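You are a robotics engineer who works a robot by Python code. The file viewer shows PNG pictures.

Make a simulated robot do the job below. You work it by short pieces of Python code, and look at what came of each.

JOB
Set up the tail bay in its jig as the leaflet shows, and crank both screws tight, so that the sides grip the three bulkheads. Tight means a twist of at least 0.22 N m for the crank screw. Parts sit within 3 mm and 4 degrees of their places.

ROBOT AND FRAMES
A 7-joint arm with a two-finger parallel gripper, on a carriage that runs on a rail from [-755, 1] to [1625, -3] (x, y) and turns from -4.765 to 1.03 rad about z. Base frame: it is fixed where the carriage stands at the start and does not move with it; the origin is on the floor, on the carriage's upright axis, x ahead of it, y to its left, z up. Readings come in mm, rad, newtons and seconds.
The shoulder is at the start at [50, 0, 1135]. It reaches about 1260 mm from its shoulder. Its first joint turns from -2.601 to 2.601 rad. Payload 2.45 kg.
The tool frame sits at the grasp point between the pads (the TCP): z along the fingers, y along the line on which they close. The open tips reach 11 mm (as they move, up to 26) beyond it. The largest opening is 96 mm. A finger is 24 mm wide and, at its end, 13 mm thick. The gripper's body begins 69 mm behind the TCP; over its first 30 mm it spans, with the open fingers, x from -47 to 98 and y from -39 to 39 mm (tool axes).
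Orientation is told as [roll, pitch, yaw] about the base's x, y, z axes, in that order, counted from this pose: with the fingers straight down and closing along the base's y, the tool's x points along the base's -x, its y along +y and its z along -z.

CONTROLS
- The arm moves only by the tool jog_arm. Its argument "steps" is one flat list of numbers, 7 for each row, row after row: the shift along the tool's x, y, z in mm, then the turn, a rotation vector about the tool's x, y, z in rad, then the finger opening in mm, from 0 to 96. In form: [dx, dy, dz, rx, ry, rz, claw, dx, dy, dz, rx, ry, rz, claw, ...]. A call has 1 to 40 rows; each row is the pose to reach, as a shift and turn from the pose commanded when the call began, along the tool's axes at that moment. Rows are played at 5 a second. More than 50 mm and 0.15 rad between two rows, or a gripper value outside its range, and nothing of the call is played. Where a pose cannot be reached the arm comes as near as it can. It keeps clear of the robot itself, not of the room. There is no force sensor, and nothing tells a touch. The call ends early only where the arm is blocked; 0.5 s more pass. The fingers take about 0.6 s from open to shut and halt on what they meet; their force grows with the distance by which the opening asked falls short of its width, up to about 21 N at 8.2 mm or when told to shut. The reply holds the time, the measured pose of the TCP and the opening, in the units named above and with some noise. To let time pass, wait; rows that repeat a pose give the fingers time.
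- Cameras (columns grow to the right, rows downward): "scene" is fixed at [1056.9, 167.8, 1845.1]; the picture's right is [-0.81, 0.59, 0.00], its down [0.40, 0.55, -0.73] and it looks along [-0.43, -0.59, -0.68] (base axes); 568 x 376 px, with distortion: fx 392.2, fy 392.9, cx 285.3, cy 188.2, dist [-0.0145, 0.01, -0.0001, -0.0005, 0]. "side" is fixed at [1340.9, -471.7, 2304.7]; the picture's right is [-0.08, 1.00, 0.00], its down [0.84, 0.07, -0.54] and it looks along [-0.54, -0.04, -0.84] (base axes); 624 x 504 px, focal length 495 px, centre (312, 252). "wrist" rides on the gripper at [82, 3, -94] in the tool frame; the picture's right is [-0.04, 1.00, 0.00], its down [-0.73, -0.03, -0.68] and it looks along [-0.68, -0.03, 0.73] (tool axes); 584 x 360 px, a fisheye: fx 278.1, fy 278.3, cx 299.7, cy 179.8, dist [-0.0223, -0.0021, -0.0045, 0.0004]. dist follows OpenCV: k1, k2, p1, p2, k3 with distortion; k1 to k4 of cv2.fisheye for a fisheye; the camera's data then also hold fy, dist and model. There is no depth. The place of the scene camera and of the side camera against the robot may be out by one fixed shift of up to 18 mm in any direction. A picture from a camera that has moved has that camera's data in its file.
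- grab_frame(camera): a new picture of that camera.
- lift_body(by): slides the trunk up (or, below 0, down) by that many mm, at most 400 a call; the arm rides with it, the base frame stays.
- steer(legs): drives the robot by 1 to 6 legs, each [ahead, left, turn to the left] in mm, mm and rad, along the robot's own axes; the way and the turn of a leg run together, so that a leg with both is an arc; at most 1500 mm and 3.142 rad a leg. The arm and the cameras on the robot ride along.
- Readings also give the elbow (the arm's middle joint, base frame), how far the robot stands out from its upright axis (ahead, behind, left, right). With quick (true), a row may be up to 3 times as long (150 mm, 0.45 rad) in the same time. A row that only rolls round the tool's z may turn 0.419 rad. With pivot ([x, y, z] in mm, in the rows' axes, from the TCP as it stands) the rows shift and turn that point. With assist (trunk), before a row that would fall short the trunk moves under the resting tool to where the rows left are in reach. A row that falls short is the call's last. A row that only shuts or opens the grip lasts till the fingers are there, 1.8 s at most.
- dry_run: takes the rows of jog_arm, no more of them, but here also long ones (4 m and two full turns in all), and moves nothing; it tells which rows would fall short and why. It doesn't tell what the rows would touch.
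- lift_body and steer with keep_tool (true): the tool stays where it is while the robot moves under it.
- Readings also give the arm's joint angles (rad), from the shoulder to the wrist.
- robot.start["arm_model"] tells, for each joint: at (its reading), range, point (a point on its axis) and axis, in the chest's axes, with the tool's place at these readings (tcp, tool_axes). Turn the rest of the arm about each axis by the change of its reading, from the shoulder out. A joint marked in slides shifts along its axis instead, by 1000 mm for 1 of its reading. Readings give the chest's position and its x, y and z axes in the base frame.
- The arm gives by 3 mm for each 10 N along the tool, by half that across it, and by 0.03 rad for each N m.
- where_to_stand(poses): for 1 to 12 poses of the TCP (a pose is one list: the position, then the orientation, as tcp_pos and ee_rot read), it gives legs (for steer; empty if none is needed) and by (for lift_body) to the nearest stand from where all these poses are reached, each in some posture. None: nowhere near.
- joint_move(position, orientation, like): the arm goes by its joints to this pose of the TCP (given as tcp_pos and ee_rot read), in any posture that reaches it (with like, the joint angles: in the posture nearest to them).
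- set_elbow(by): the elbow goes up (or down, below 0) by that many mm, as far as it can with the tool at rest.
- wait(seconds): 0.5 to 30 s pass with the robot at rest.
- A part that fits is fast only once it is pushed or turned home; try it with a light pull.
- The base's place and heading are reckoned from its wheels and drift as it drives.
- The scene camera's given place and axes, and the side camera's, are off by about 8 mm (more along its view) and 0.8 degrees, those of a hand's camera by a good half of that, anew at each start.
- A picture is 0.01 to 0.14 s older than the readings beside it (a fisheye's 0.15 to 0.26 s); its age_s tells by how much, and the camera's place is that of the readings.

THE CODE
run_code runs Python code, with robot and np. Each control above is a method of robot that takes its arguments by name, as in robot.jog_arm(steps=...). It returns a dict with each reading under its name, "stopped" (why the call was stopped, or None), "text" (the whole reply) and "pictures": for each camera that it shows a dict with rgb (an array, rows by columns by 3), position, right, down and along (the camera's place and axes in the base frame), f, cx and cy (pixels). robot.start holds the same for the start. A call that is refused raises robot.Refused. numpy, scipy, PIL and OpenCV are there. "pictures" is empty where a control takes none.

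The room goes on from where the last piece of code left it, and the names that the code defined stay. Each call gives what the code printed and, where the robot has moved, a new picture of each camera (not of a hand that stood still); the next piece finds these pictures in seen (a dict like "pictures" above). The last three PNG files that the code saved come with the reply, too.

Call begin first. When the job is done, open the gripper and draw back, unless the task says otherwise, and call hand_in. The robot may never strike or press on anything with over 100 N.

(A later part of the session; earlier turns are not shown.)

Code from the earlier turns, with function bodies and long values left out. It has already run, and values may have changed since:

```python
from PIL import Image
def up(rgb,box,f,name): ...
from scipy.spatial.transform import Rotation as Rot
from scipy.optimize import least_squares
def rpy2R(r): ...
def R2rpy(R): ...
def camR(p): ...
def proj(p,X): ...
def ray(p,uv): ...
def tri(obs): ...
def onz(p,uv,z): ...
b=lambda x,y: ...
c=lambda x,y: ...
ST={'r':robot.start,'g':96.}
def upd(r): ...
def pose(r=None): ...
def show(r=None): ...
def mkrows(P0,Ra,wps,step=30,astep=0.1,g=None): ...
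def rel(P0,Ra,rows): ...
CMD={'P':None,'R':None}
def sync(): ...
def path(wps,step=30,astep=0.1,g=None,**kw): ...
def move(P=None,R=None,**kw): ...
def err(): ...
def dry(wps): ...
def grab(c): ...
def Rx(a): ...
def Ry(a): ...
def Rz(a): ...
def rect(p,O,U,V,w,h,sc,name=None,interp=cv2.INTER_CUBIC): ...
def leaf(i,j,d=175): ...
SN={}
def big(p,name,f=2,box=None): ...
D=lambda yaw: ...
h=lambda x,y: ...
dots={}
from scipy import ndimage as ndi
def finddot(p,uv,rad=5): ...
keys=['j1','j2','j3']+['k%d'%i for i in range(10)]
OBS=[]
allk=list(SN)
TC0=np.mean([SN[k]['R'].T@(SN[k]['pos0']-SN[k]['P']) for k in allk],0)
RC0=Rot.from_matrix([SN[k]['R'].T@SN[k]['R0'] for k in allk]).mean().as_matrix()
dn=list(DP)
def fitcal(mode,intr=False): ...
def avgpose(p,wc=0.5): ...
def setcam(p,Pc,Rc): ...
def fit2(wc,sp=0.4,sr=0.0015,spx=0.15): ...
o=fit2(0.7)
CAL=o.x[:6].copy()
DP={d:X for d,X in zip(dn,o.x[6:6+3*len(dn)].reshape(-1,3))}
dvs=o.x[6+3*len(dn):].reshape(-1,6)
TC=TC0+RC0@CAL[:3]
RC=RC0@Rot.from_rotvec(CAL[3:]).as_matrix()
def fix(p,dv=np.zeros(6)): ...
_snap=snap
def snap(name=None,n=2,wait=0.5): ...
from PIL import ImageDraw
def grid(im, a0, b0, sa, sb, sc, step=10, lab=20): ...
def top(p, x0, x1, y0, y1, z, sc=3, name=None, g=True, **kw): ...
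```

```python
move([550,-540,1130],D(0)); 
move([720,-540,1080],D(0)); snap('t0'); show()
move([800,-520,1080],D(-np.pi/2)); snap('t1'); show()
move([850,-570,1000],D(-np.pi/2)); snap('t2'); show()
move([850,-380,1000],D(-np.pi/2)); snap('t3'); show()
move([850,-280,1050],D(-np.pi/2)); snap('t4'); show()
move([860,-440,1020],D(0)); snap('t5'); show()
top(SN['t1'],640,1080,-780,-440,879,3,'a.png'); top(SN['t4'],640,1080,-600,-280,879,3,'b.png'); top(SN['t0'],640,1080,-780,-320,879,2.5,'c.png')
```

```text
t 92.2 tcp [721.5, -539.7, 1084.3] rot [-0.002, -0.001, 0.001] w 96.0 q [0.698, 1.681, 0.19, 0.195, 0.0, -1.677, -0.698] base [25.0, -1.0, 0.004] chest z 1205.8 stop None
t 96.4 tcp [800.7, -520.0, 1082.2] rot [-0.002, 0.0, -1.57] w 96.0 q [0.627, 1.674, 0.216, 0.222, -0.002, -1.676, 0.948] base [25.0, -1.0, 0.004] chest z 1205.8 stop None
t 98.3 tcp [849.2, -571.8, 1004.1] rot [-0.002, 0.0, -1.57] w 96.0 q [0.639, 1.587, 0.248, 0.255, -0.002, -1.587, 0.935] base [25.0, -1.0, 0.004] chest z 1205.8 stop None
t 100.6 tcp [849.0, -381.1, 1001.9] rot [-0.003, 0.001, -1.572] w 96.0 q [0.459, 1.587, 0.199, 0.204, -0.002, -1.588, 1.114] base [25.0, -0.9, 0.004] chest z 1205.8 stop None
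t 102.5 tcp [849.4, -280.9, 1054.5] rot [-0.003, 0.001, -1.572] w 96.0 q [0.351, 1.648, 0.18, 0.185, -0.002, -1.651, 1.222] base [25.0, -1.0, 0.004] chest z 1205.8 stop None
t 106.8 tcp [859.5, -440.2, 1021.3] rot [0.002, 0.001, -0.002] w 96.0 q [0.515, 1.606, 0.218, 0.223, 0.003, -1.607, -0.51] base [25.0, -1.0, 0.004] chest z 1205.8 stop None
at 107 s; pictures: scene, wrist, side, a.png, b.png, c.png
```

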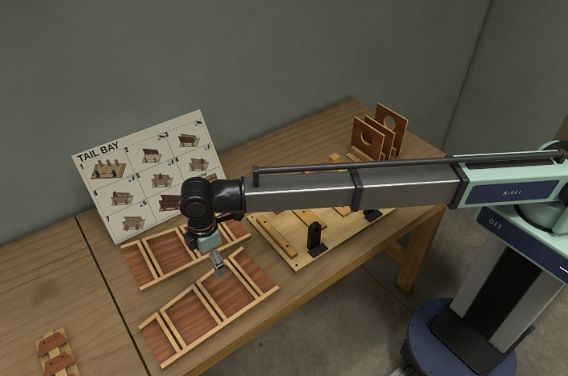

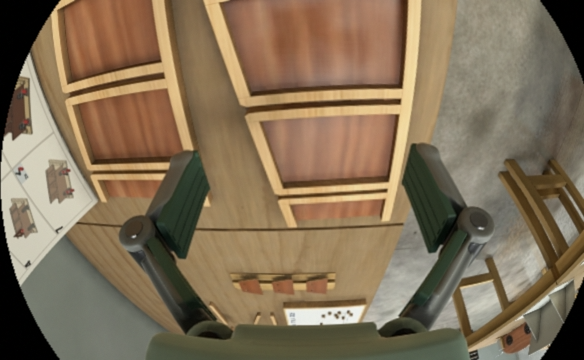

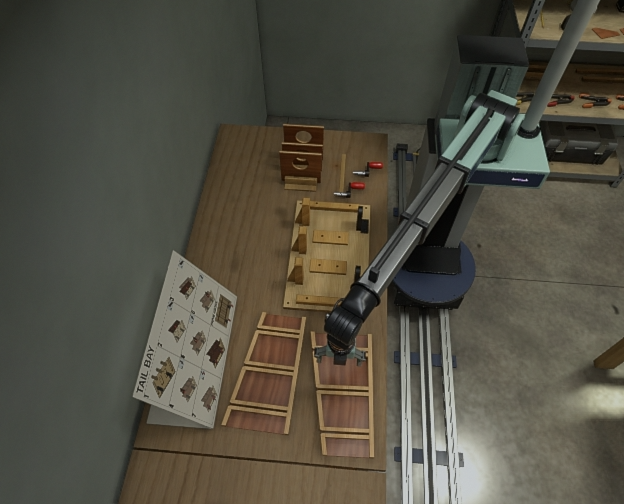

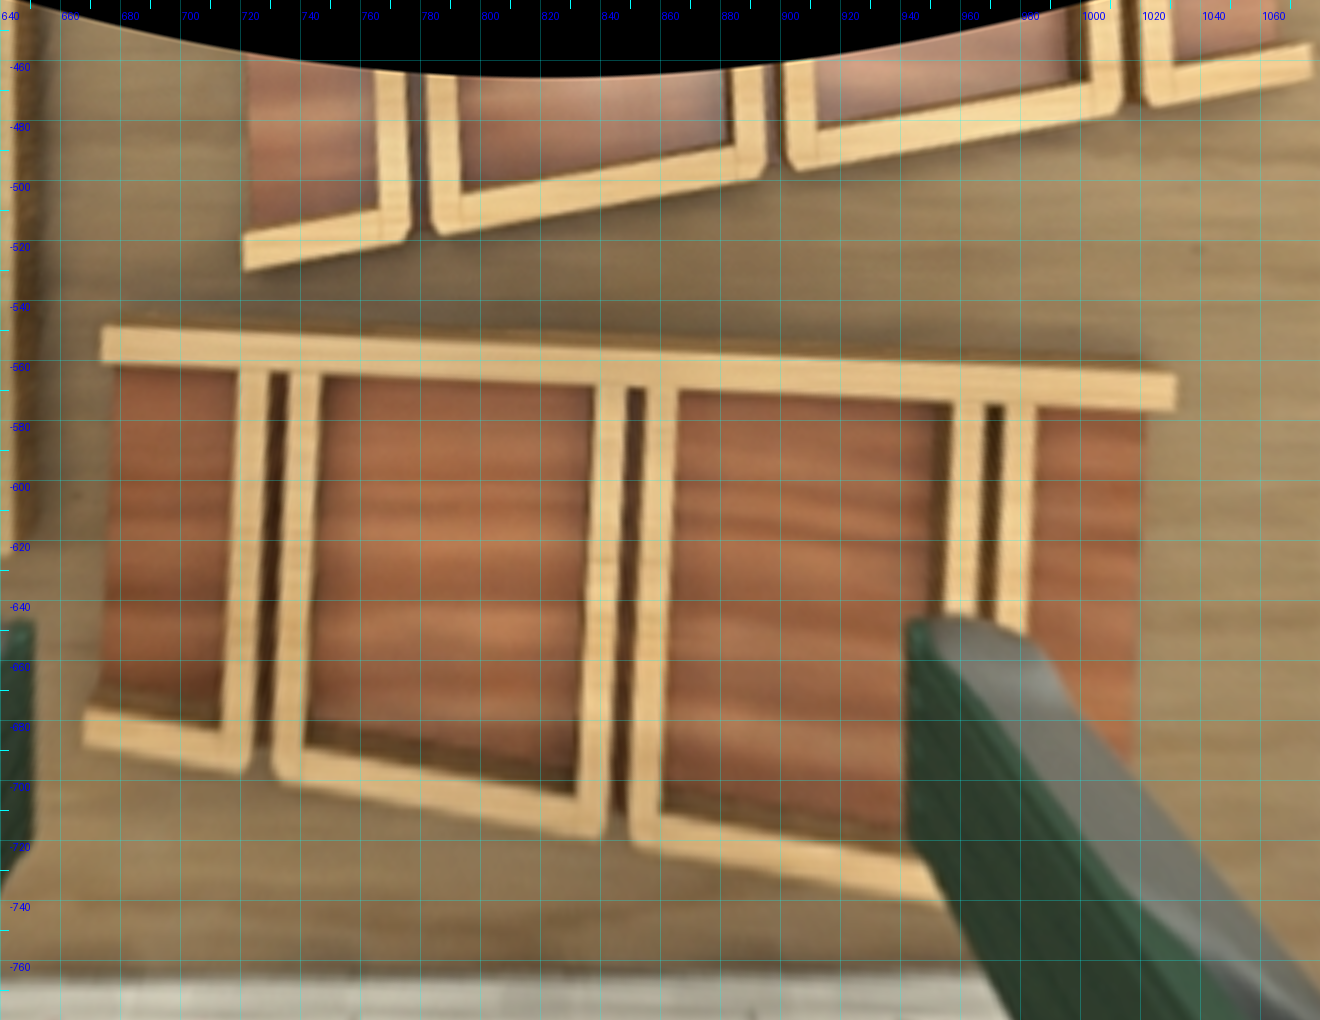

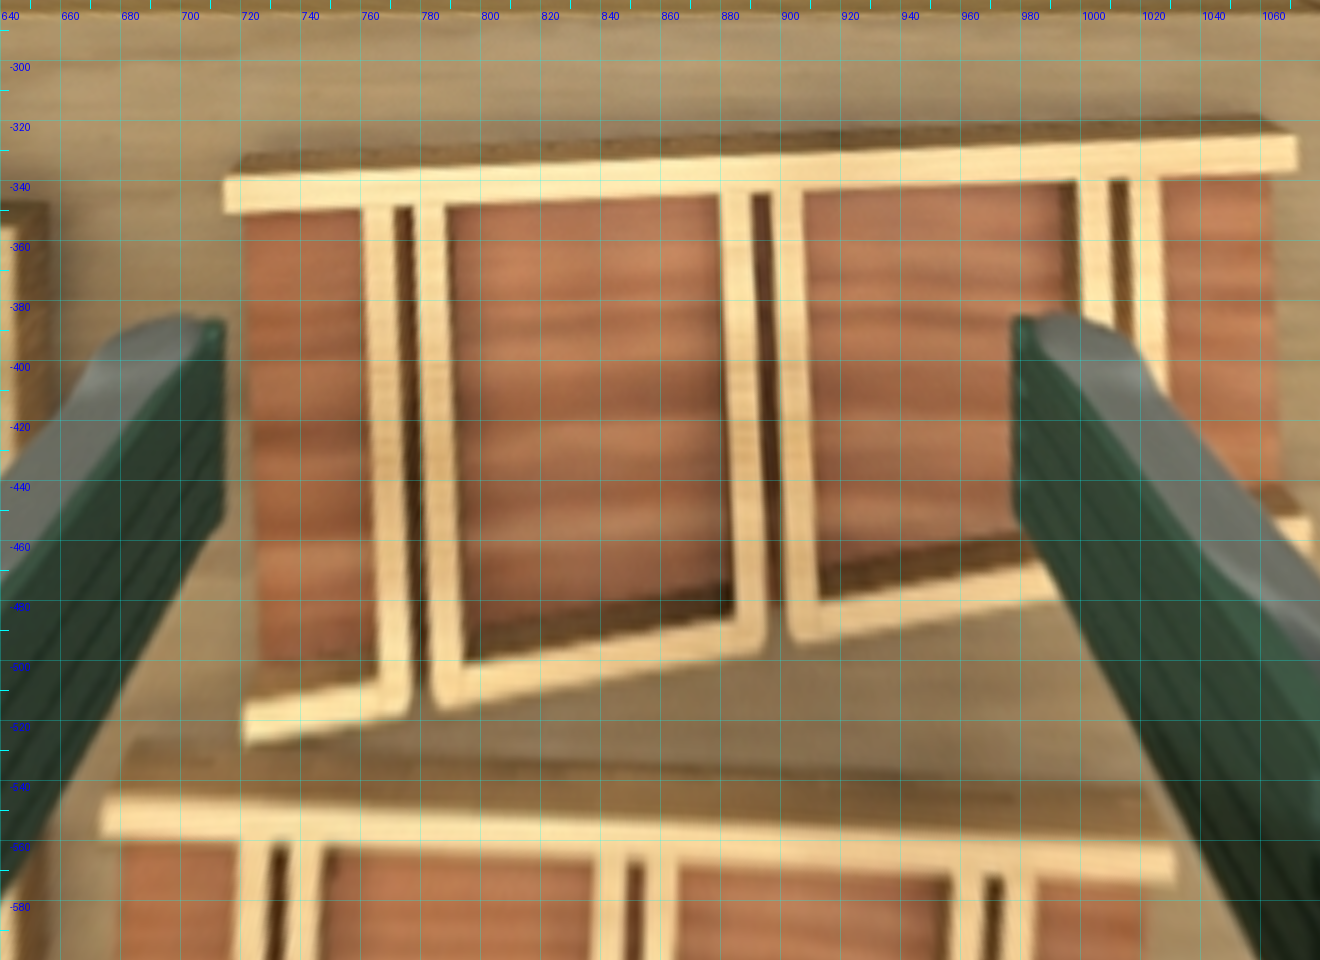

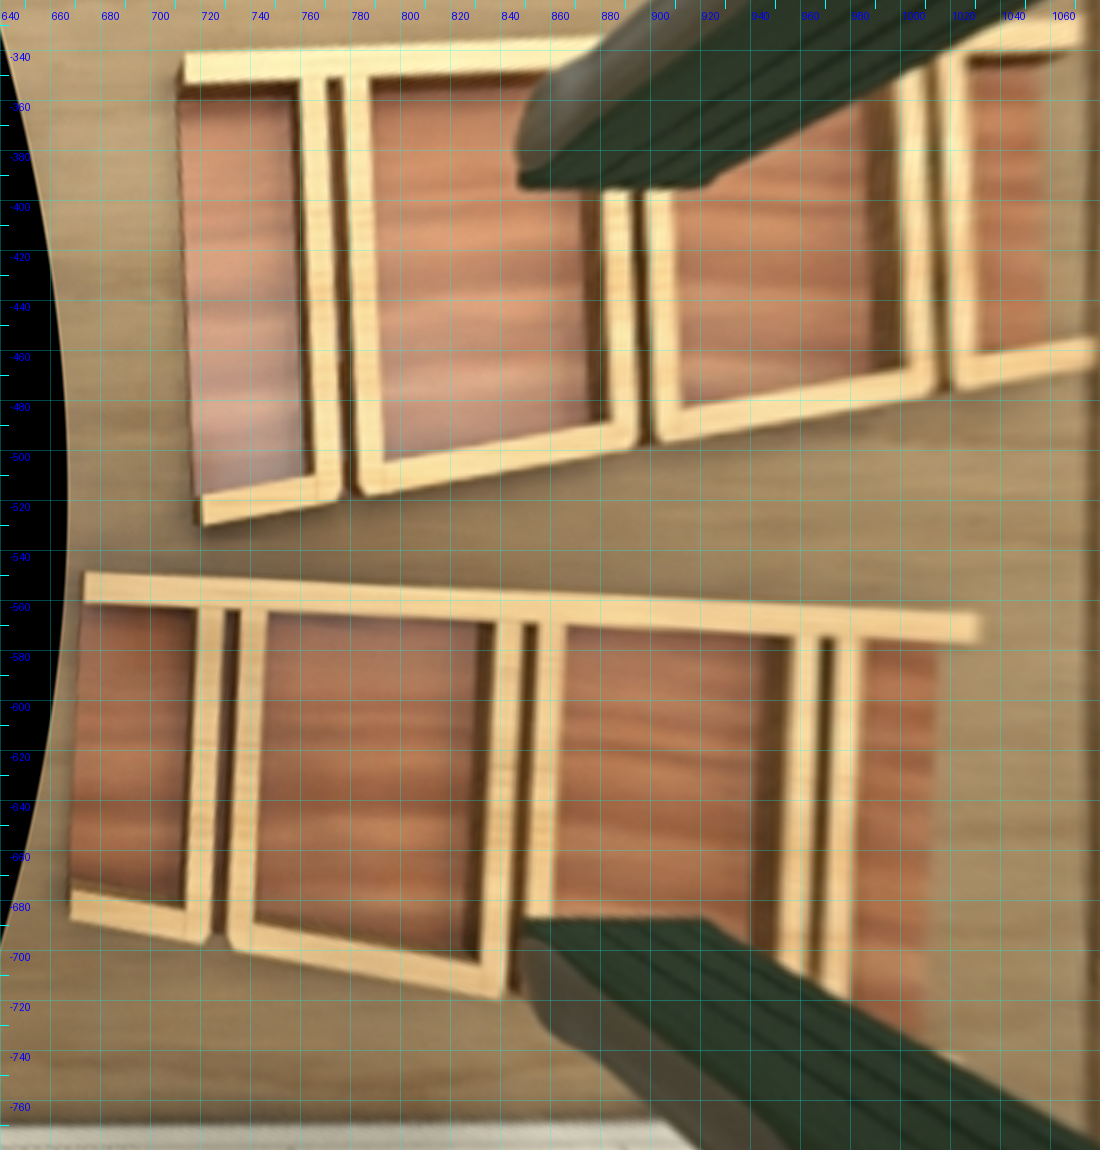

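```python
def bil(g,uv): return ndi.map_coordinates(g,[uv[...,1],uv[...,0]],order=3,mode='nearest',prefilter=True)
def sample_segs(segs,ds=6):
    idx=[];ts=[]
    for i,(A,B,N) in enumerate(segs):
        n=max(2,int(np.linalg.norm(np.array(B)-A)/ds))
        for t in (np.arange(n)+.5)/n: idx.append(i); ts.append(t)
    return np.array(idx),np.array(ts)
def segpts(segs,idx,ts):
    S=np.array(segs,float); A,B,N=S[idx,0],S[idx,1],S[idx,2]
    T=B-A; T/=np.linalg.norm(T,axis=1)[:,None]
    return A+(B-A)*ts[:,None],T,N
def lum(p): 
    g=p['rgb'].astype(float); return g[...,0]*.4+g[...,1]*.6
def woodok(c): return (c[...,0]>95)&(c[...,0]>c[...,2]+25)&(c[...,1]>0.68*c[...,0])&(c[...,0]>c[...,1]+5)
def edgefit(views,segfun,x0,rads=(6,3,2,1.5),ds=6,prior=None,ok=woodok,thr=8,gfun=lum,verbose=True,fs=0.3):
    x=np.array(x0,float); idx,ts=sample_segs(segfun(x),ds)
    for rad in rads:
        M=[]
        X,T,N=segpts(segfun(x),idx,ts)
        for p in views:
            g=gfun(p); H,W=g.shape
            uv=proj(p,X); t=proj(p,X+T)-uv; t/=np.linalg.norm(t,axis=1)[:,None]+1e-9
            n=np.c_[-t[:,1],t[:,0]]; n*=np.sign(((proj(p,X+N)-uv)*n).sum(1))[:,None]
            ss=np.arange(-rad-.5,rad+.51,.25)
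            pr=np.mean([bil(g,uv[:,None]+n[:,None]*ss[None,:,None]+t[:,None]*k) for k in(-1,0,1)],0)
            gr=-(pr[:,4:]-pr[:,:-4]); sm=ss[2:-2]; j=gr.argmax(1); good=(j>0)&(j<len(sm)-1); j=np.clip(j,1,len(sm)-2); r_=np.arange(len(j))
            a,b_,c_=gr[r_,j-1],gr[r_,j],gr[r_,j+1]; off=sm[j]+.25*.5*(a-c_)/(a-2*b_+c_-1e-9)
            e=uv+n*off[:,None]
            good&=(b_>thr)&(e[:,0]>4)&(e[:,0]<W-5)&(e[:,1]>3)&(e[:,1]<H-4)&(((X-p['position'])@p['along'])>10)
            def col(q): q=np.clip(np.nan_to_num(q).round().astype(int),0,[W-1,H-1]); return p['rgb'][q[:,1],q[:,0]].astype(float)
            if ok is not None:
                good&=ok(col(e-n*1.5)); co=col(e+n*2); good&=co[:,0]>co[:,1]*0.98
            if 'mask' in p: q=np.clip(np.nan_to_num(e).round().astype(int),0,[W-1,H-1]); good&=p['mask'][q[:,1],q[:,0]]
            M.append((good,e,n))
        def res(x):
            X,_,_=segpts(segfun(x),idx,ts)
            r=[((proj(p,X[gd])-e[gd])*n[gd]).sum(1) for p,(gd,e,n) in zip(views,M) if gd.any()]
            if prior is not None: r.append((x-np.array(x0))/np.array(prior)*0.3)
            return np.concatenate(r)
        o=least_squares(res,x,loss='cauchy',f_scale=max(fs,rad/6),x_scale='jac'); x=o.x
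    if verbose: print('fit',x,'n',[int(m[0].sum()) for m in M],'med',np.median(np.abs(o.fun)).round(2))
    return x
def overlay(p,segs,name=None,f=2,box=None,col=(255,0,255)):
    if box is None: box=(0,0,p['rgb'].shape[1],p['rgb'].shape[0])
    x0,y0,x1,y1=box
    I=Image.fromarray(p['rgb'][y0:y1,x0:x1]).resize((int((x1-x0)*f),int((y1-y0)*f)),Image.BICUBIC); d=ImageDraw.Draw(I)
    for sg in segs:
        A,B=np.array(sg[0],float),np.array(sg[1],float); X=A+(B-A)*np.linspace(0,1,20)[:,None]
        if (((X-p['position'])@p['along'])<-50).any(): continue
        uv=(proj(p,X)-[x0,y0]+.5)*f-.5; d.line([tuple(a) for a in uv],fill=col,width=1)
    if name: I.save(name)
    return np.array(I)
# side in own frame: u along the length (tall end +u), v up from the bottom edge, w=0 is the top of the ribs
SP=dict(L=179.,H=160.,k=0.145,lw=12.,sl=3.25,ro=13.25,pit=120.,tw=12.)
def side_local(S):
    L,H,k,lw,sl,ro,pit,tw=[S[a] for a in('L','H','k','lw','sl','ro','pit','tw')]
    E=[((-L,0),(L,0),(0,-1)),((-L,1),(-L,lw-1),(-1,0)),((L,1),(L,lw-1),(1,0))]
    for sg in(-1,1): E.append(((sg*L,H+k*sg*L-tw+1),(sg*L,H+k*sg*L-1),(sg,0)))
    for c in(-pit,0,pit):
        for sg in(-1,1):
            E.append(((c+sg*sl,lw+3),(c+sg*sl,H+k*c-8),(-sg,0))); E.append(((c+sg*ro,lw+3),(c+sg*ro,H+k*c-tw-5),(sg,0)))
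    for a,b in[(-L,-pit-ro),(-pit+ro,-ro),(ro,pit-ro),(pit+ro,L)]:
        a+=2;b-=2
        E+=[((a,lw),(b,lw),(0,1)),((a,H+k*a),(b,H+k*b),(0,1)),((a,H+k*a-tw),(b,H+k*b-tw),(0,-1))]
    return E
def side_segs(O,U,V,S=None):
    E=np.array(side_local(S or SP),float); M=np.array([U,V],float); out=E@M; out[:,:2]+=O; return out
def flat(x,hand,S=None):
    # x: bottom-middle x,y,z(top of ribs), yaw of u ; hand=-1: v = u turned by -90 deg
    U=np.array([np.cos(x[3]),np.sin(x[3]),0]); V=hand*np.array([-U[1],U[0],0]); return side_segs(x[:3],U,V,S)
kk=list(SP)
xA=edgefit([SN[k] for k in('t0','t1','t2','t3','t4','t5')],lambda x:flat(x,-1,dict(zip(kk,x[4:]))),[852.5,-556.5,877,-0.046]+[SP[k] for k in kk])
xB=edgefit([SN[k] for k in('t0','t1','t3','t4','t5')],lambda x:flat(x,1,dict(zip(kk,x[4:]))),[893,-332,877,np.pi+0.04]+[SP[k] for k in kk])
overlay(SN['t2'],flat(xA,-1,dict(zip(kk,xA[4:]))),'a.png'); overlay(SN['t3'],flat(xB,1,dict(zip(kk,xB[4:]))),'b.png')
for k in ['t0','t1','t2','t3','t4']:
    for d,X in DP.items():
        u=proj(SN[k],X)[0]; uv=finddot(SN[k],u)
        if uv is not None: print(k,d,uv-u,onz(SN[k],uv,X[2])[0]-X)
```

```text
fit [ 853.156 -557.004  877.261   -0.046  180.133  165.083    0.138   12.46     3.246   13.829  119.878   12.695] n [389, 385, 355, 425, 453, 296] med 0.24
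fit [ 893.113 -333.052  877.393    3.18   180.029  165.192    0.139   12.306    3.355   13.746  119.891   12.356] n [382, 143, 435, 397, 317] med 0.17
t1 b1f [0.45  0.586] [ 0.673 -1.339  0.   ]
t1 b2f [0.18  0.638] [-0.148 -1.029  0.   ]
t1 b2n [0.324 0.614] [ 0.302 -1.086  0.   ]
t1 r2f [-0.219  0.716] [-0.666 -0.865  0.   ]
t1 cFL [-0.224  0.6  ] [-0.679 -0.874  0.   ]
t2 b2f [0.123 1.762] [-1.432 -2.359  0.   ]
t2 r2f [-0.106  0.845] [-0.635 -0.848  0.   ]
t2 cFL [0.002 0.927] [-0.587 -1.167  0.   ]
t3 b2f [0.161 0.306] [-0.072 -0.631  0.   ]
t3 b2n [0.28  0.458] [ 0.087 -0.836  0.   ]
t3 r2n [0.109 0.845] [-0.484 -1.098  0.   ]
t3 cNL [-0.35   1.212] [-1.157 -1.202  0.   ]
t4 b1f [-0.482 -0.997] [0.907 3.1   0.   ]
t4 b2n [0.112 0.3  ] [-0.34  -0.776  0.   ]
t4 r2n [-0.45   0.273] [-1.137 -0.537  0.   ]
t4 cNL [-0.592  0.278] [-1.225 -0.354  0.   ]
at 107 s; pictures: a.png, b.png
```

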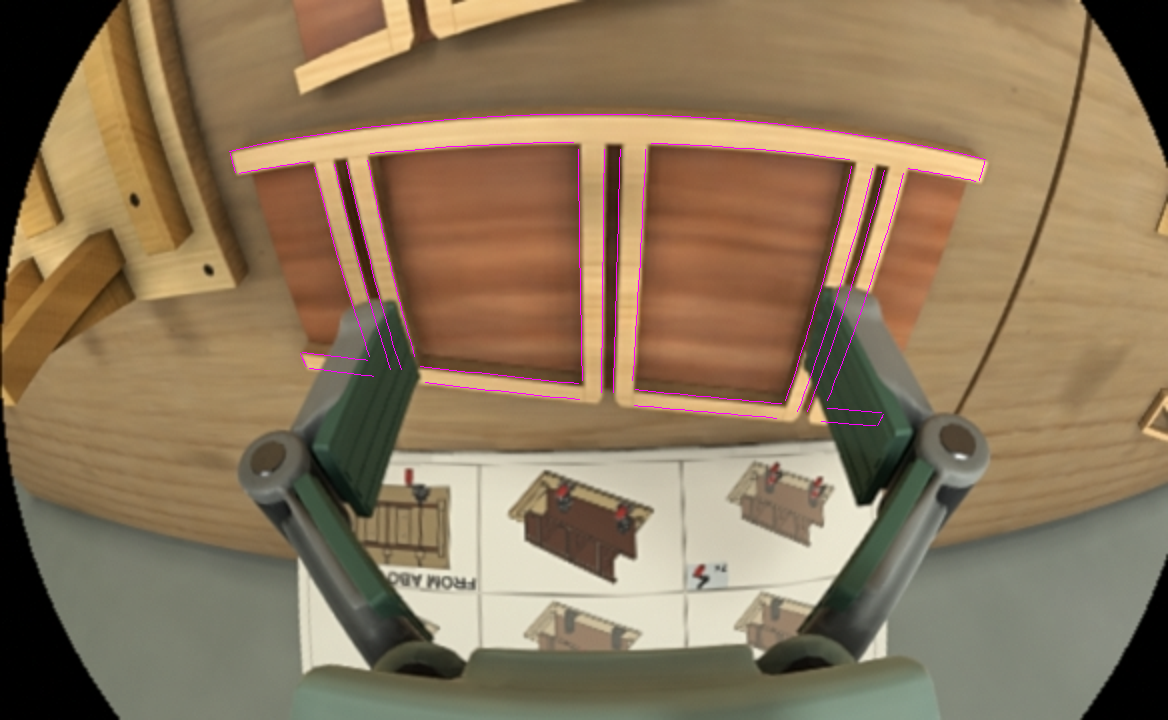

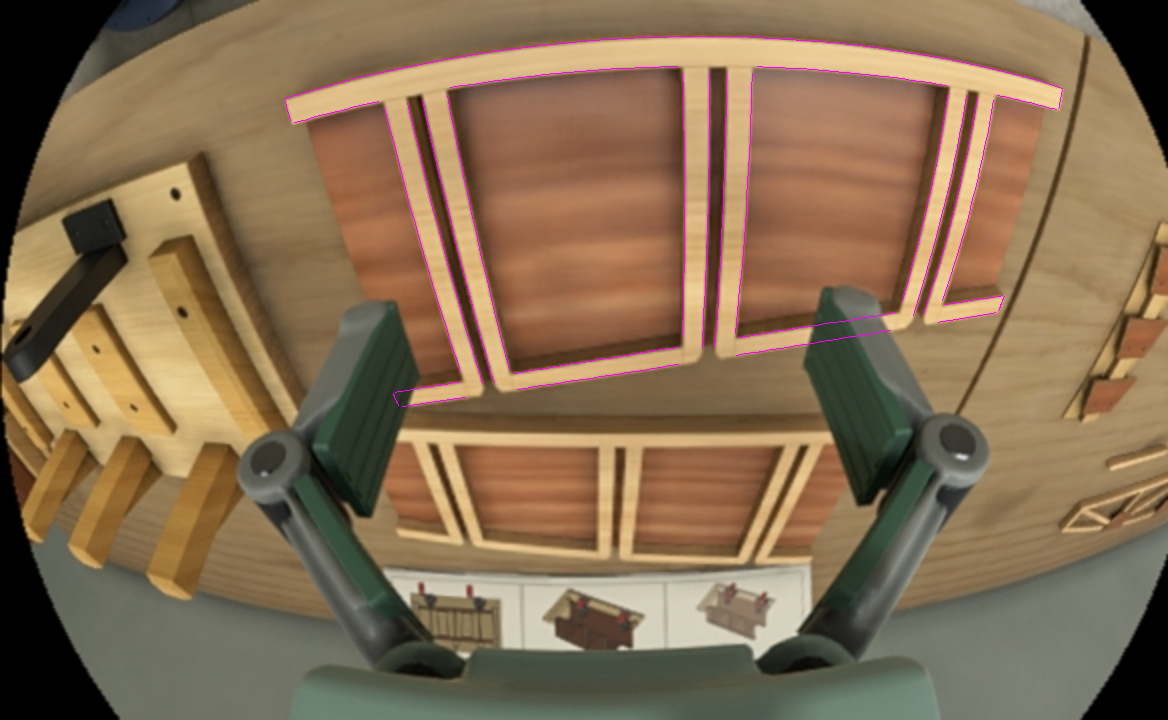

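```python
SP=dict(L=180.,H=165.1,k=0.1389,lw=12.3,sl=3.3,ro=13.75,pit=120.,tw=12.4)
def sweep(k1,k2,box,zs):
    out=[]
    for z in zs:
        a,b_=[top(SN[k],*box,z,1.5,g=False).astype(float)[...,:2].mean(2) for k in(k1,k2)]
        a,b_=[ndi.gaussian_filter(i,1)/ndi.gaussian_filter(i,8)-1 for i in(a,b_)]
        out.append((a*b_).sum()/np.sqrt((a*a).sum()*(b_*b_).sum()))
    i=int(np.argmax(out)); return zs[i],round(out[i],2)
zs=np.arange(850,890,.25)
print('skinB',sweep('t3','t4',(800,870,-460,-365),zs),sweep('t5','t4',(920,980,-450,-365),zs))
print('skinA',sweep('t2','t3',(760,825,-670,-590),zs),sweep('t1','t3',(760,825,-670,-590),zs),sweep('t2','t4',(760,825,-670,-590),zs))
print('table',sweep('t1','t4',(930,1000,-535,-500),zs),sweep('k3','k4',(330,520,-720,-660),zs),sweep('k3','j2',(330,520,-720,-660),zs),sweep('j3','k0',(350,480,-720,-650),zs))
print('base',sweep('k3','k9',(395,455,-530,-430),zs),sweep('k4','k9',(395,455,-530,-430),zs))
top(SN['t4'],640,1100,-360,-240,862,3,'a.png')
top(SN['t5'],850,1100,-400,-240,862,4,'b.png')
top(SN['j2'],-50,700,-400,-240,862,2,'c.png')
```

```text
skinB (np.float64(863.0), np.float64(0.91)) (np.float64(864.75), np.float64(0.97))
skinA (np.float64(864.25), np.float64(0.97)) (np.float64(864.5), np.float64(0.98)) (np.float64(864.0), np.float64(0.96))
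table (np.float64(851.5), np.float64(0.6)) (np.float64(859.75), np.float64(-0.01)) (np.float64(855.75), np.float64(0.34)) (np.float64(861.25), np.float64(0.69))
base (np.float64(879.25), np.float64(0.9)) (np.float64(879.25), np.float64(0.92))
at 107 s; pictures: a.png, b.png, c.png
```

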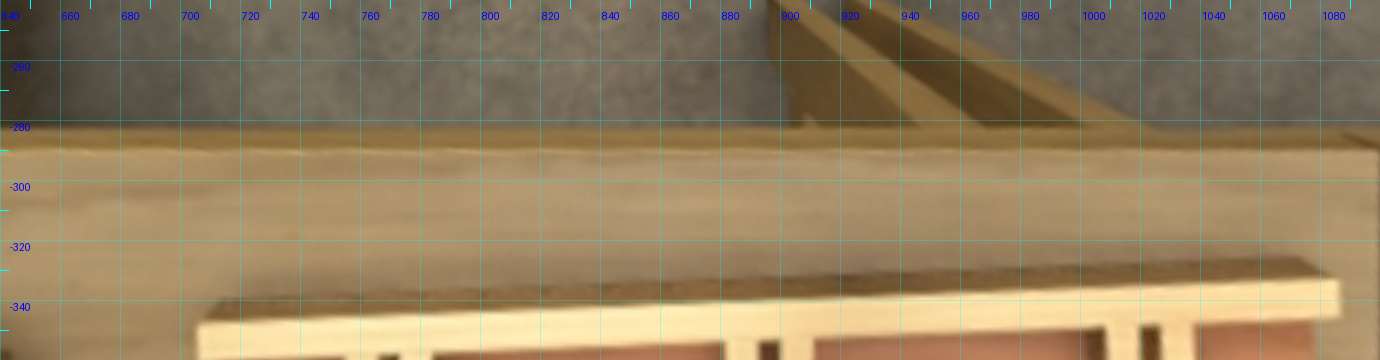

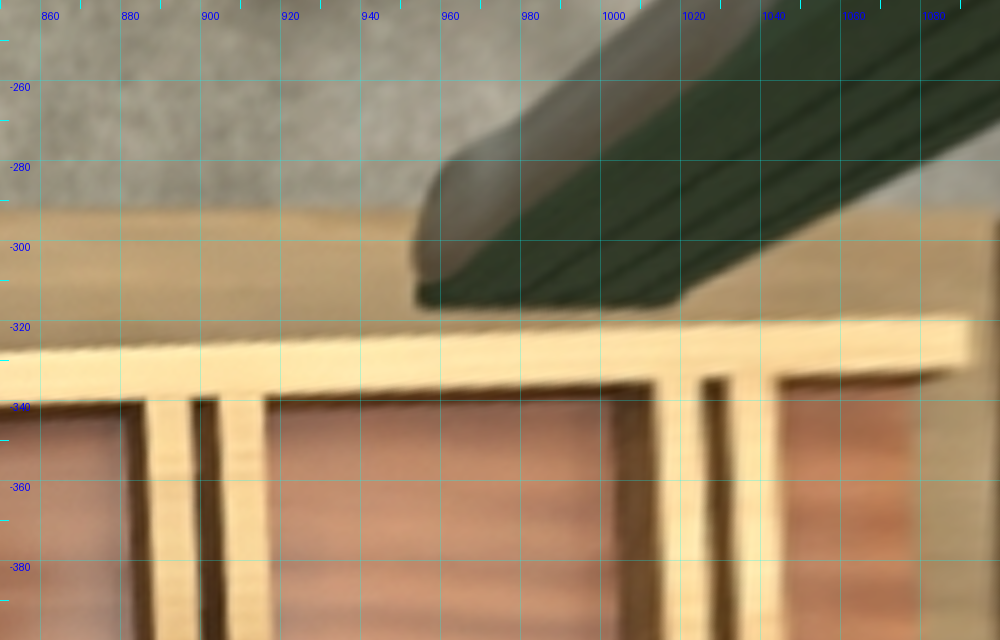

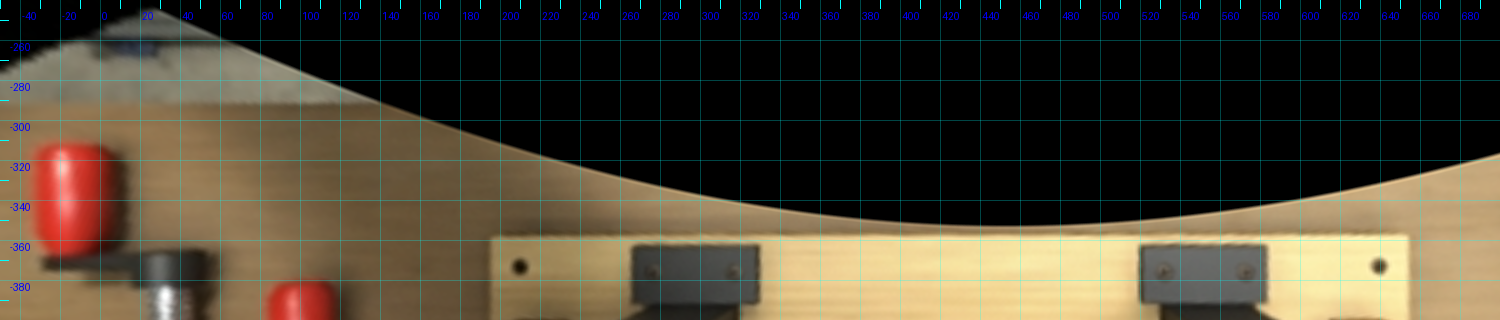

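```python
def grip(g,n=2):
    ST['g']=g
    r=upd(robot.jog_arm(steps=[0,0,0,0,0,0,float(g)]*n)); return r
move([800,-520,1060],D(-np.pi/2))
GI={}
for g in [96,70,50,40,28,16,5,0]:
    grip(g); p=snap(); GI[g]=p; print(g,p['w'])
def toolcam(p): return setcam(p,TC,RC)
ims=[]
for g in [96,50,28]:
    q=toolcam(GI[g]); row=[]
    for sg in(-1,1):
        im=rect(q,[-30,sg*GI[g]['w']/2,40],[1,0,0],[0,0,-1],60,80,5); row.append(grid(im,-30,40,1,-1,5,step=5,lab=10))
    ims.append(np.vstack(row))
Image.fromarray(np.hstack(ims)).save('a.png')
Image.fromarray(np.vstack([np.hstack([GI[g]['rgb'][40:300,170:430] for g in gs]) for gs in([50,40,28],[16,5,0])])).resize((1560,1040),Image.BICUBIC).save('b.png')
```

```text
96 96.0
70 70.4
50 49.9
40 40.2
28 28.3
16 16.4
5 5.9
0 0.0
at 121 s; pictures: scene, wrist, side, a.png, b.png
```

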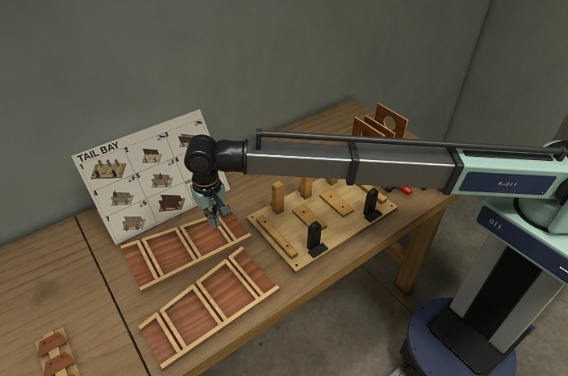

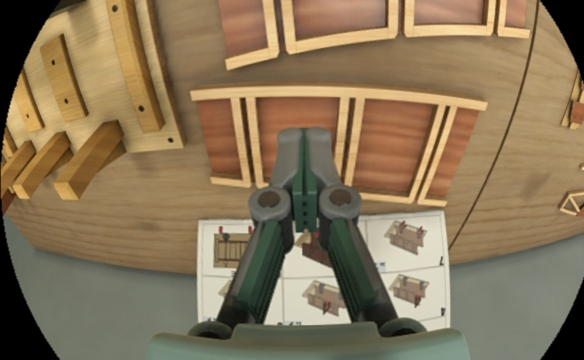

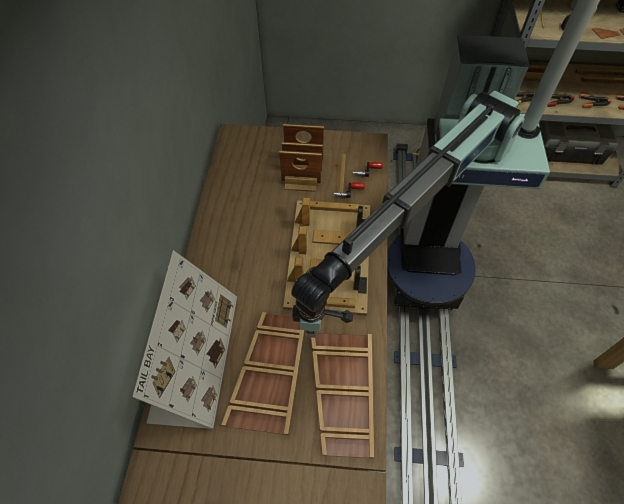

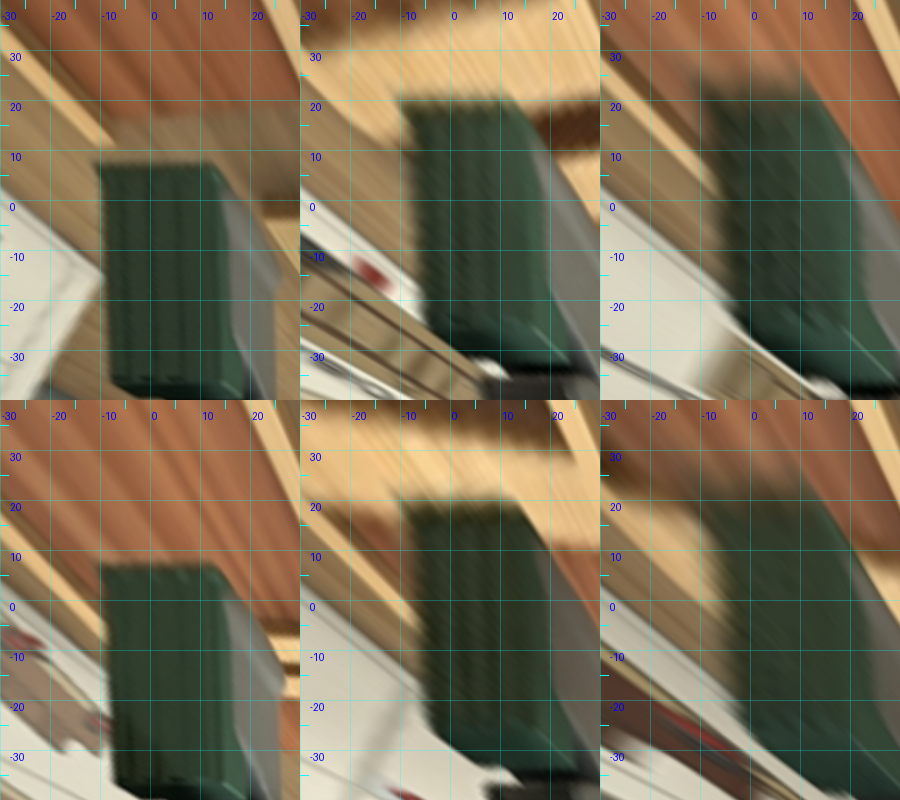

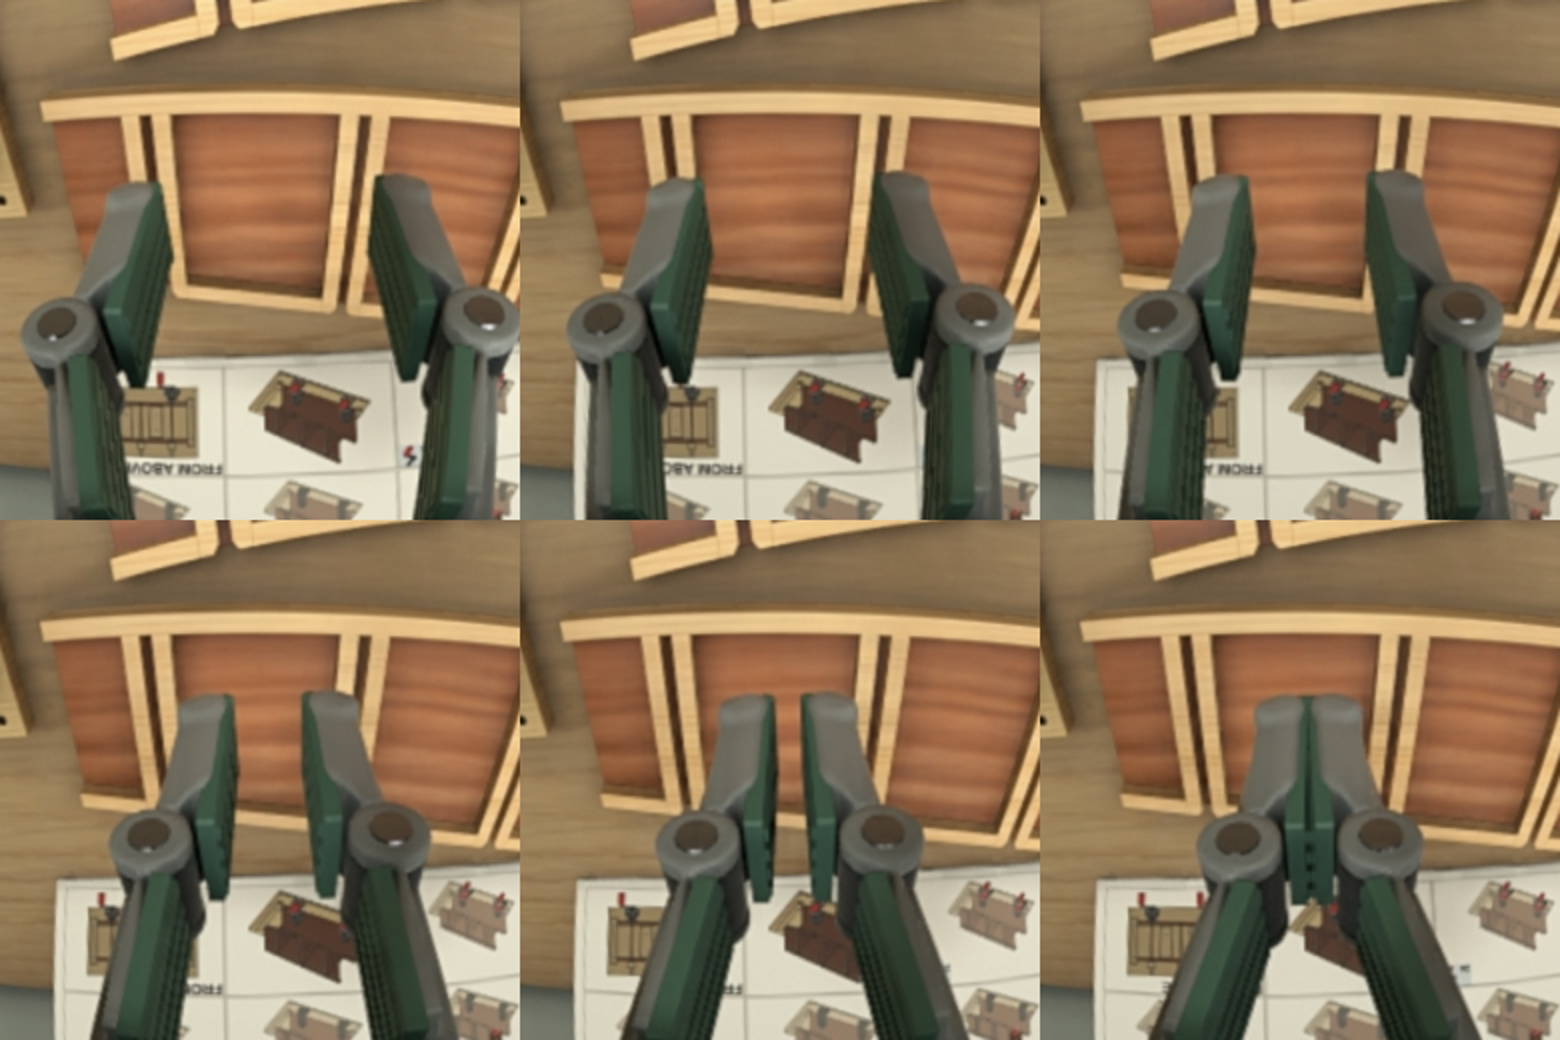

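```python
def meas(n=1):
    p=snap(n=1); return p['Pt'],p['Rt'],p
def goto(P=None,R=None,it=2,tol=0.6,atol=0.002,**kw):
    P=CMD['P'].copy() if P is None else np.array(P,float); R=CMD['R'].copy() if R is None else R
    move(P,R,**kw)
    for i in range(it+1):
        Pm,Rm,p=meas(); e=Pm-P; a=Rot.from_matrix(Rm@R.T).as_rotvec()
        if i==it or (np.linalg.norm(e)<tol and np.linalg.norm(a)<atol): break
        if np.linalg.norm(e)>15 or np.linalg.norm(a)>0.05: print('BIG ERROR'); break
        CMD['P'],CMD['R']=Pm,Rm; move(P,R)
    print('goto',P,'err',e,a*1000,'it',i); return p
yA=xA[3]; UA=np.array([np.cos(yA),np.sin(yA),0]); VA=-np.array([-UA[1],UA[0],0])
GA=xA[:3]+VA*95; GA[2]=891.5; RA=D(np.pi/2+yA); print(GA)
grip(46)
move([800,-560,1060],D(0)); move([GA[0],GA[1]+30,1000],RA); show()
p=goto(GA+[0,0,45],RA); SN['a0']=p; show()
xA2=edgefit([p],lambda x:flat([x[0],x[1],877.3,x[2]],-1),xA[[0,1,3]])
xA3=edgefit([p],lambda x:flat(x,-1),xA[:4])
overlay(p,flat(xA,-1),'a.png')
RAup=Rx(-np.pi/2)@D(np.pi/2)
dry([(GA+[0,0,200],RA),([760,-520,1150],RA),([760,-520,1150],RAup),([425,-520,1150],RAup),([425,-541,974],RAup)])
```

```text
[ 848.826 -651.906  891.5  ]
t 129.4 tcp [850.1, -621.3, 1001.8] rot [0.001, -0.006, 1.526] w 45.3 q [0.681, 1.583, 0.265, 0.269, 0.002, -1.588, -2.206] base [25.0, -1.0, 0.004] chest z 1205.8 stop None
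goto [ 848.826 -651.906  936.5  ] err [-1.072 -0.263 -0.932] [-3.948  3.955 -5.943] it 2
t 133.3 tcp [847.6, -652.8, 935.9] rot [0.003, 0.003, 1.519] w 45.3 q [0.703, 1.518, 0.274, 0.279, -0.003, -1.52, -2.22] base [25.0, -1.0, 0.004] chest z 1205.8 stop None
fit [ 852.277 -557.913   -0.045] n [413] med 0.43
fit [ 852.392 -557.642  876.686   -0.046] n [412] med 0.13
every row is in reach
at 133 s; pictures: scene, wrist, side, a.png
```

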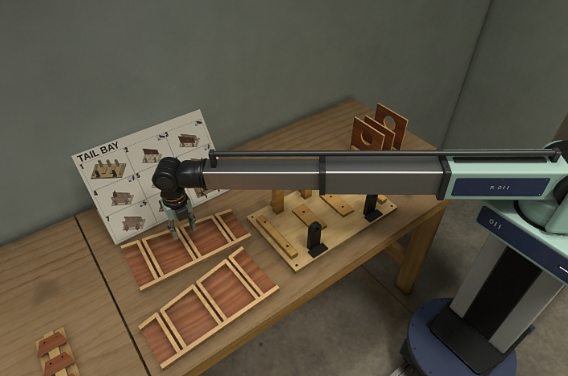

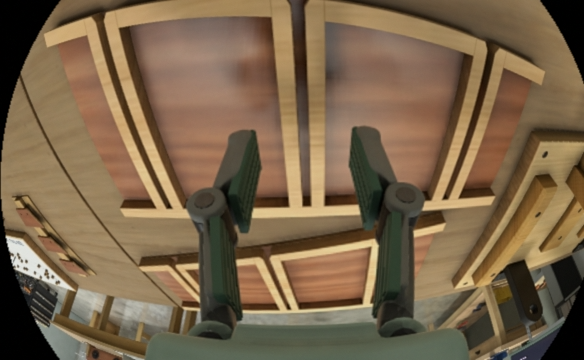

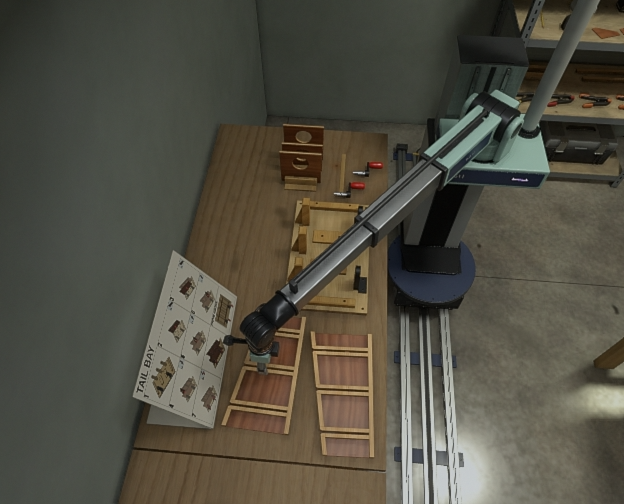

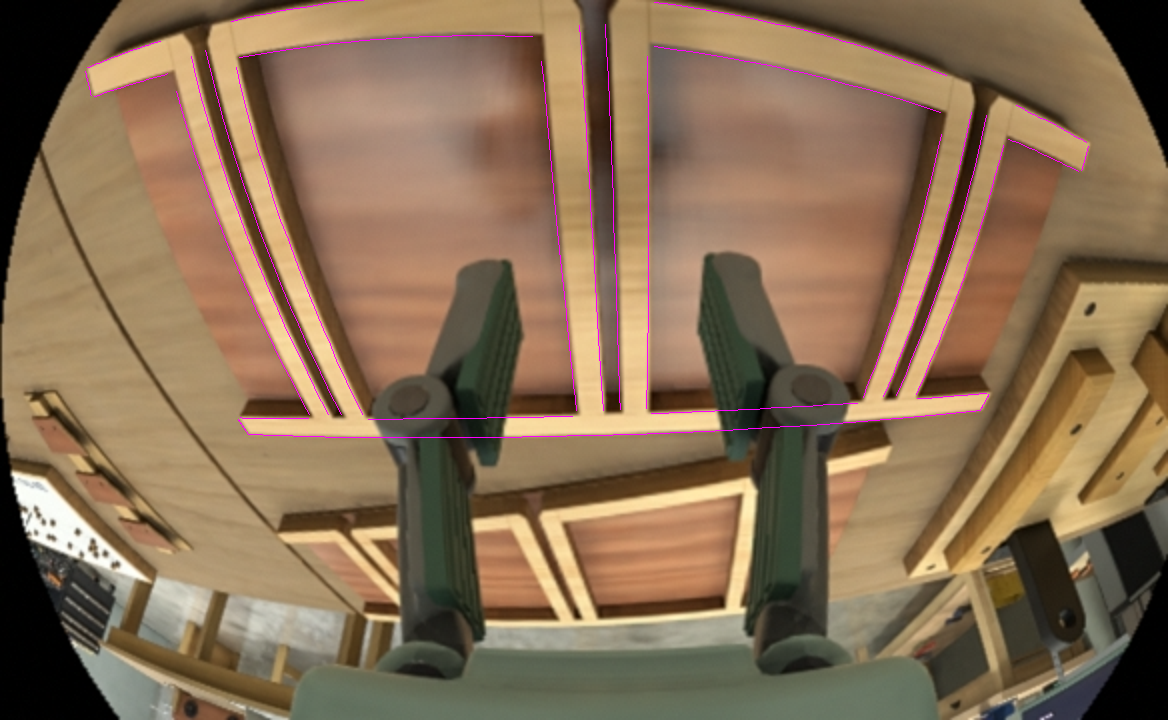

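```python
def perr(tag=''):
    Pm,Rm,p=meas(); print(tag,Pm-CMD['P'],Rot.from_matrix(Rm@CMD['R'].T).as_rotvec()*1000,p['q']); return p
P_=CMD['P'].copy(); R_=CMD['R'].copy()
perr('0')
for d in ([0,0,0],[1,0,0],[2,0,0],[3,0,0],[2,0,0],[1,0,0],[0,0,0],[0,1,0],[0,2,0],[0,0,0],[0,0,10],[0,0,0]):
    move(P_+d,R_); perr(str(d))
for a in (0.003,0.006,0.009,0.012,0.009,0.006,0.003,0):
    move(P_,Rz(a)@R_); perr('rz%g'%a)
```

```text
0 [-1.072 -0.263 -0.932] [-3.948  3.955 -5.943] [0.703, 1.518, 0.274, 0.279, -0.003, -1.52, -2.22]
[0, 0, 0] [-1.071 -0.263 -0.932] [-3.944  3.989 -5.943] [0.703, 1.518, 0.274, 0.279, -0.003, -1.52, -2.22]
[1, 0, 0] [ 0.076 -0.121  1.246] [-3.158  4.368 -5.741] [0.702, 1.518, 0.276, 0.279, -0.003, -1.52, -2.218]
[2, 0, 0] [ 0.388  0.253 -0.041] [-2.692  3.125 -6.036] [0.702, 1.518, 0.276, 0.279, -0.003, -1.52, -2.217]
[3, 0, 0] [-0.281  0.192  0.789] [-2.639  3.715 -5.813] [0.702, 1.518, 0.276, 0.279, -0.003, -1.52, -2.217]
[2, 0, 0] [-0.141  0.968  0.145] [-3.142  3.612 -5.584] [0.702, 1.518, 0.276, 0.279, -0.003, -1.52, -2.217]
[1, 0, 0] [-0.542 -0.825 -0.247] [-2.9    4.088 -6.005] [0.702, 1.518, 0.276, 0.279, -0.003, -1.52, -2.218]
[0, 0, 0] [-0.742 -0.561  0.089] [-2.533  5.078 -5.468] [0.703, 1.518, 0.274, 0.279, -0.003, -1.52, -2.22]
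[0, 1, 0] [ 0.128 -0.902 -0.133] [-3.347  3.42  -4.122] [0.702, 1.518, 0.274, 0.279, -0.003, -1.52, -2.218]
[0, 2, 0] [-1.294 -0.366  0.439] [-1.956  5.132 -5.059] [0.702, 1.518, 0.274, 0.278, -0.003, -1.52, -2.218]
[0, 0, 0] [-0.839 -0.373 -0.973] [-3.268  3.549 -4.68 ] [0.703, 1.518, 0.274, 0.279, -0.003, -1.52, -2.22]
[0, 0, 10] [ 0.892 -1.478  0.469] [-2.684  3.311 -5.135] [0.703, 1.529, 0.276, 0.279, -0.003, -1.531, -2.22]
[0, 0, 0] [-0.676 -0.71   0.231] [-2.703  4.547 -4.613] [0.703, 1.518, 0.274, 0.279, -0.003, -1.52, -2.22]
rz0.003 [-0.666 -0.71   0.331] [-2.71   4.517 -7.637] [0.703, 1.518, 0.274, 0.279, -0.003, -1.52, -2.22]
rz0.006 [-0.497 -0.825  0.882] [-2.202  4.804 -2.621] [0.703, 1.518, 0.274, 0.279, -0.003, -1.52, -2.229]
rz0.009 [-0.488 -0.825  0.882] [-2.209  4.799 -5.705] [0.703, 1.518, 0.274, 0.279, -0.003, -1.52, -2.229]
rz0.012 [-0.488 -0.825  0.882] [-2.216  4.795 -8.705] [0.703, 1.518, 0.274, 0.279, -0.003, -1.52, -2.229]
rz0.009 [-0.488 -0.825  0.882] [-2.209  4.799 -5.705] [0.703, 1.518, 0.274, 0.279, -0.003, -1.52, -2.229]
rz0.006 [-0.488 -0.825  0.882] [-2.202  4.778 -2.679] [0.703, 1.518, 0.274, 0.279, -0.003, -1.52, -2.229]
rz0.003 [ 0.549 -1.683 -0.288] [-2.369  3.526  0.995] [0.703, 1.518, 0.276, 0.279, -0.003, -1.52, -2.229]
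rz0 [-0.337 -2.162 -0.384] [-1.779  4.59  -4.589] [0.703, 1.518, 0.276, 0.279, -0.003, -1.52, -2.22]
at 154 s; pictures: scene, wrist, side
```

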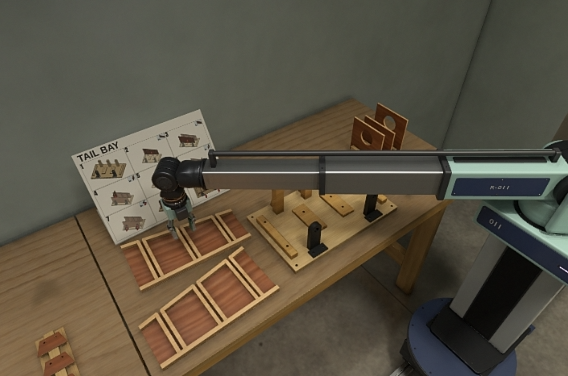

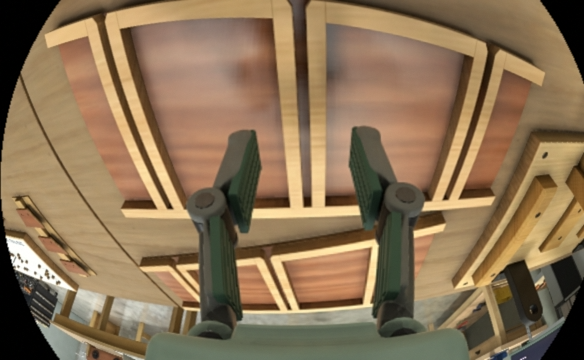

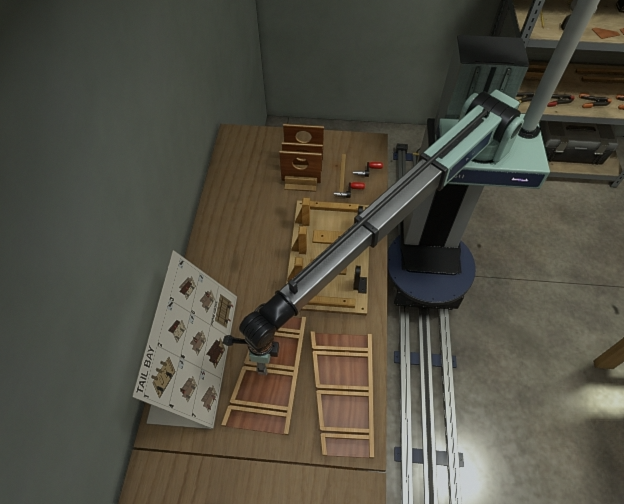

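```python
def goto(P=None,R=None,it=1,tol=1.0,atol=0.007,v=True,**kw):
    P=CMD['P'].copy() if P is None else np.array(P,float); R=CMD['R'].copy() if R is None else R
    move(P,R,**kw)
    for i in range(it+1):
        Pm,Rm,p=meas(); e=Pm-P; a=Rot.from_matrix(Rm@R.T).as_rotvec()
        if i==it or (np.abs(e).max()<tol and np.abs(a).max()<atol): break
        if np.linalg.norm(e)>15 or np.linalg.norm(a)>0.05: print('BIG ERROR'); break
        CMD['P']=P+0.8*e
        if np.abs(a).max()>=atol: CMD['R']=Rot.from_rotvec(0.7*a).as_matrix()@R
        move(P,R)
    if v: print('goto',P,'err',e,a*1000,'it',i)
    return p
GA=np.array([848.3,-652.2,892.])
move(GA+[0,0,45],RA); move(GA+[0,0,12],RA,step=10); perr('+12')
move(GA,RA,step=4); p=perr('0')
print(edgefit([p],lambda x:flat(x,-1),xA[:4]))
grip(0,5); p=perr('closed'); print(p['w'])
print(edgefit([p],lambda x:flat(x,-1),xA[:4]))
```

```text
+12 [-0.246 -1.142  1.414] [-2.3    4.558 -4.235] [0.705, 1.487, 0.276, 0.281, -0.003, -1.489, -2.22]
0 [-0.963  0.296 -0.451] [-2.039  3.199 -4.971] [0.703, 1.475, 0.276, 0.279, -0.003, -1.477, -2.22]
fit [ 852.719 -556.873  876.703   -0.045] n [425] med 0.16
[ 852.719 -556.873  876.703   -0.045]
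closed [-0.881  0.347 -0.2  ] [-2.832  2.75  -4.518] [0.703, 1.475, 0.276, 0.279, -0.003, -1.477, -2.22]
27.2
fit [ 851.658 -556.772  876.696   -0.046] n [421] med 0.14
[ 851.658 -556.772  876.696   -0.046]
at 159 s; pictures: scene, wrist, side
```

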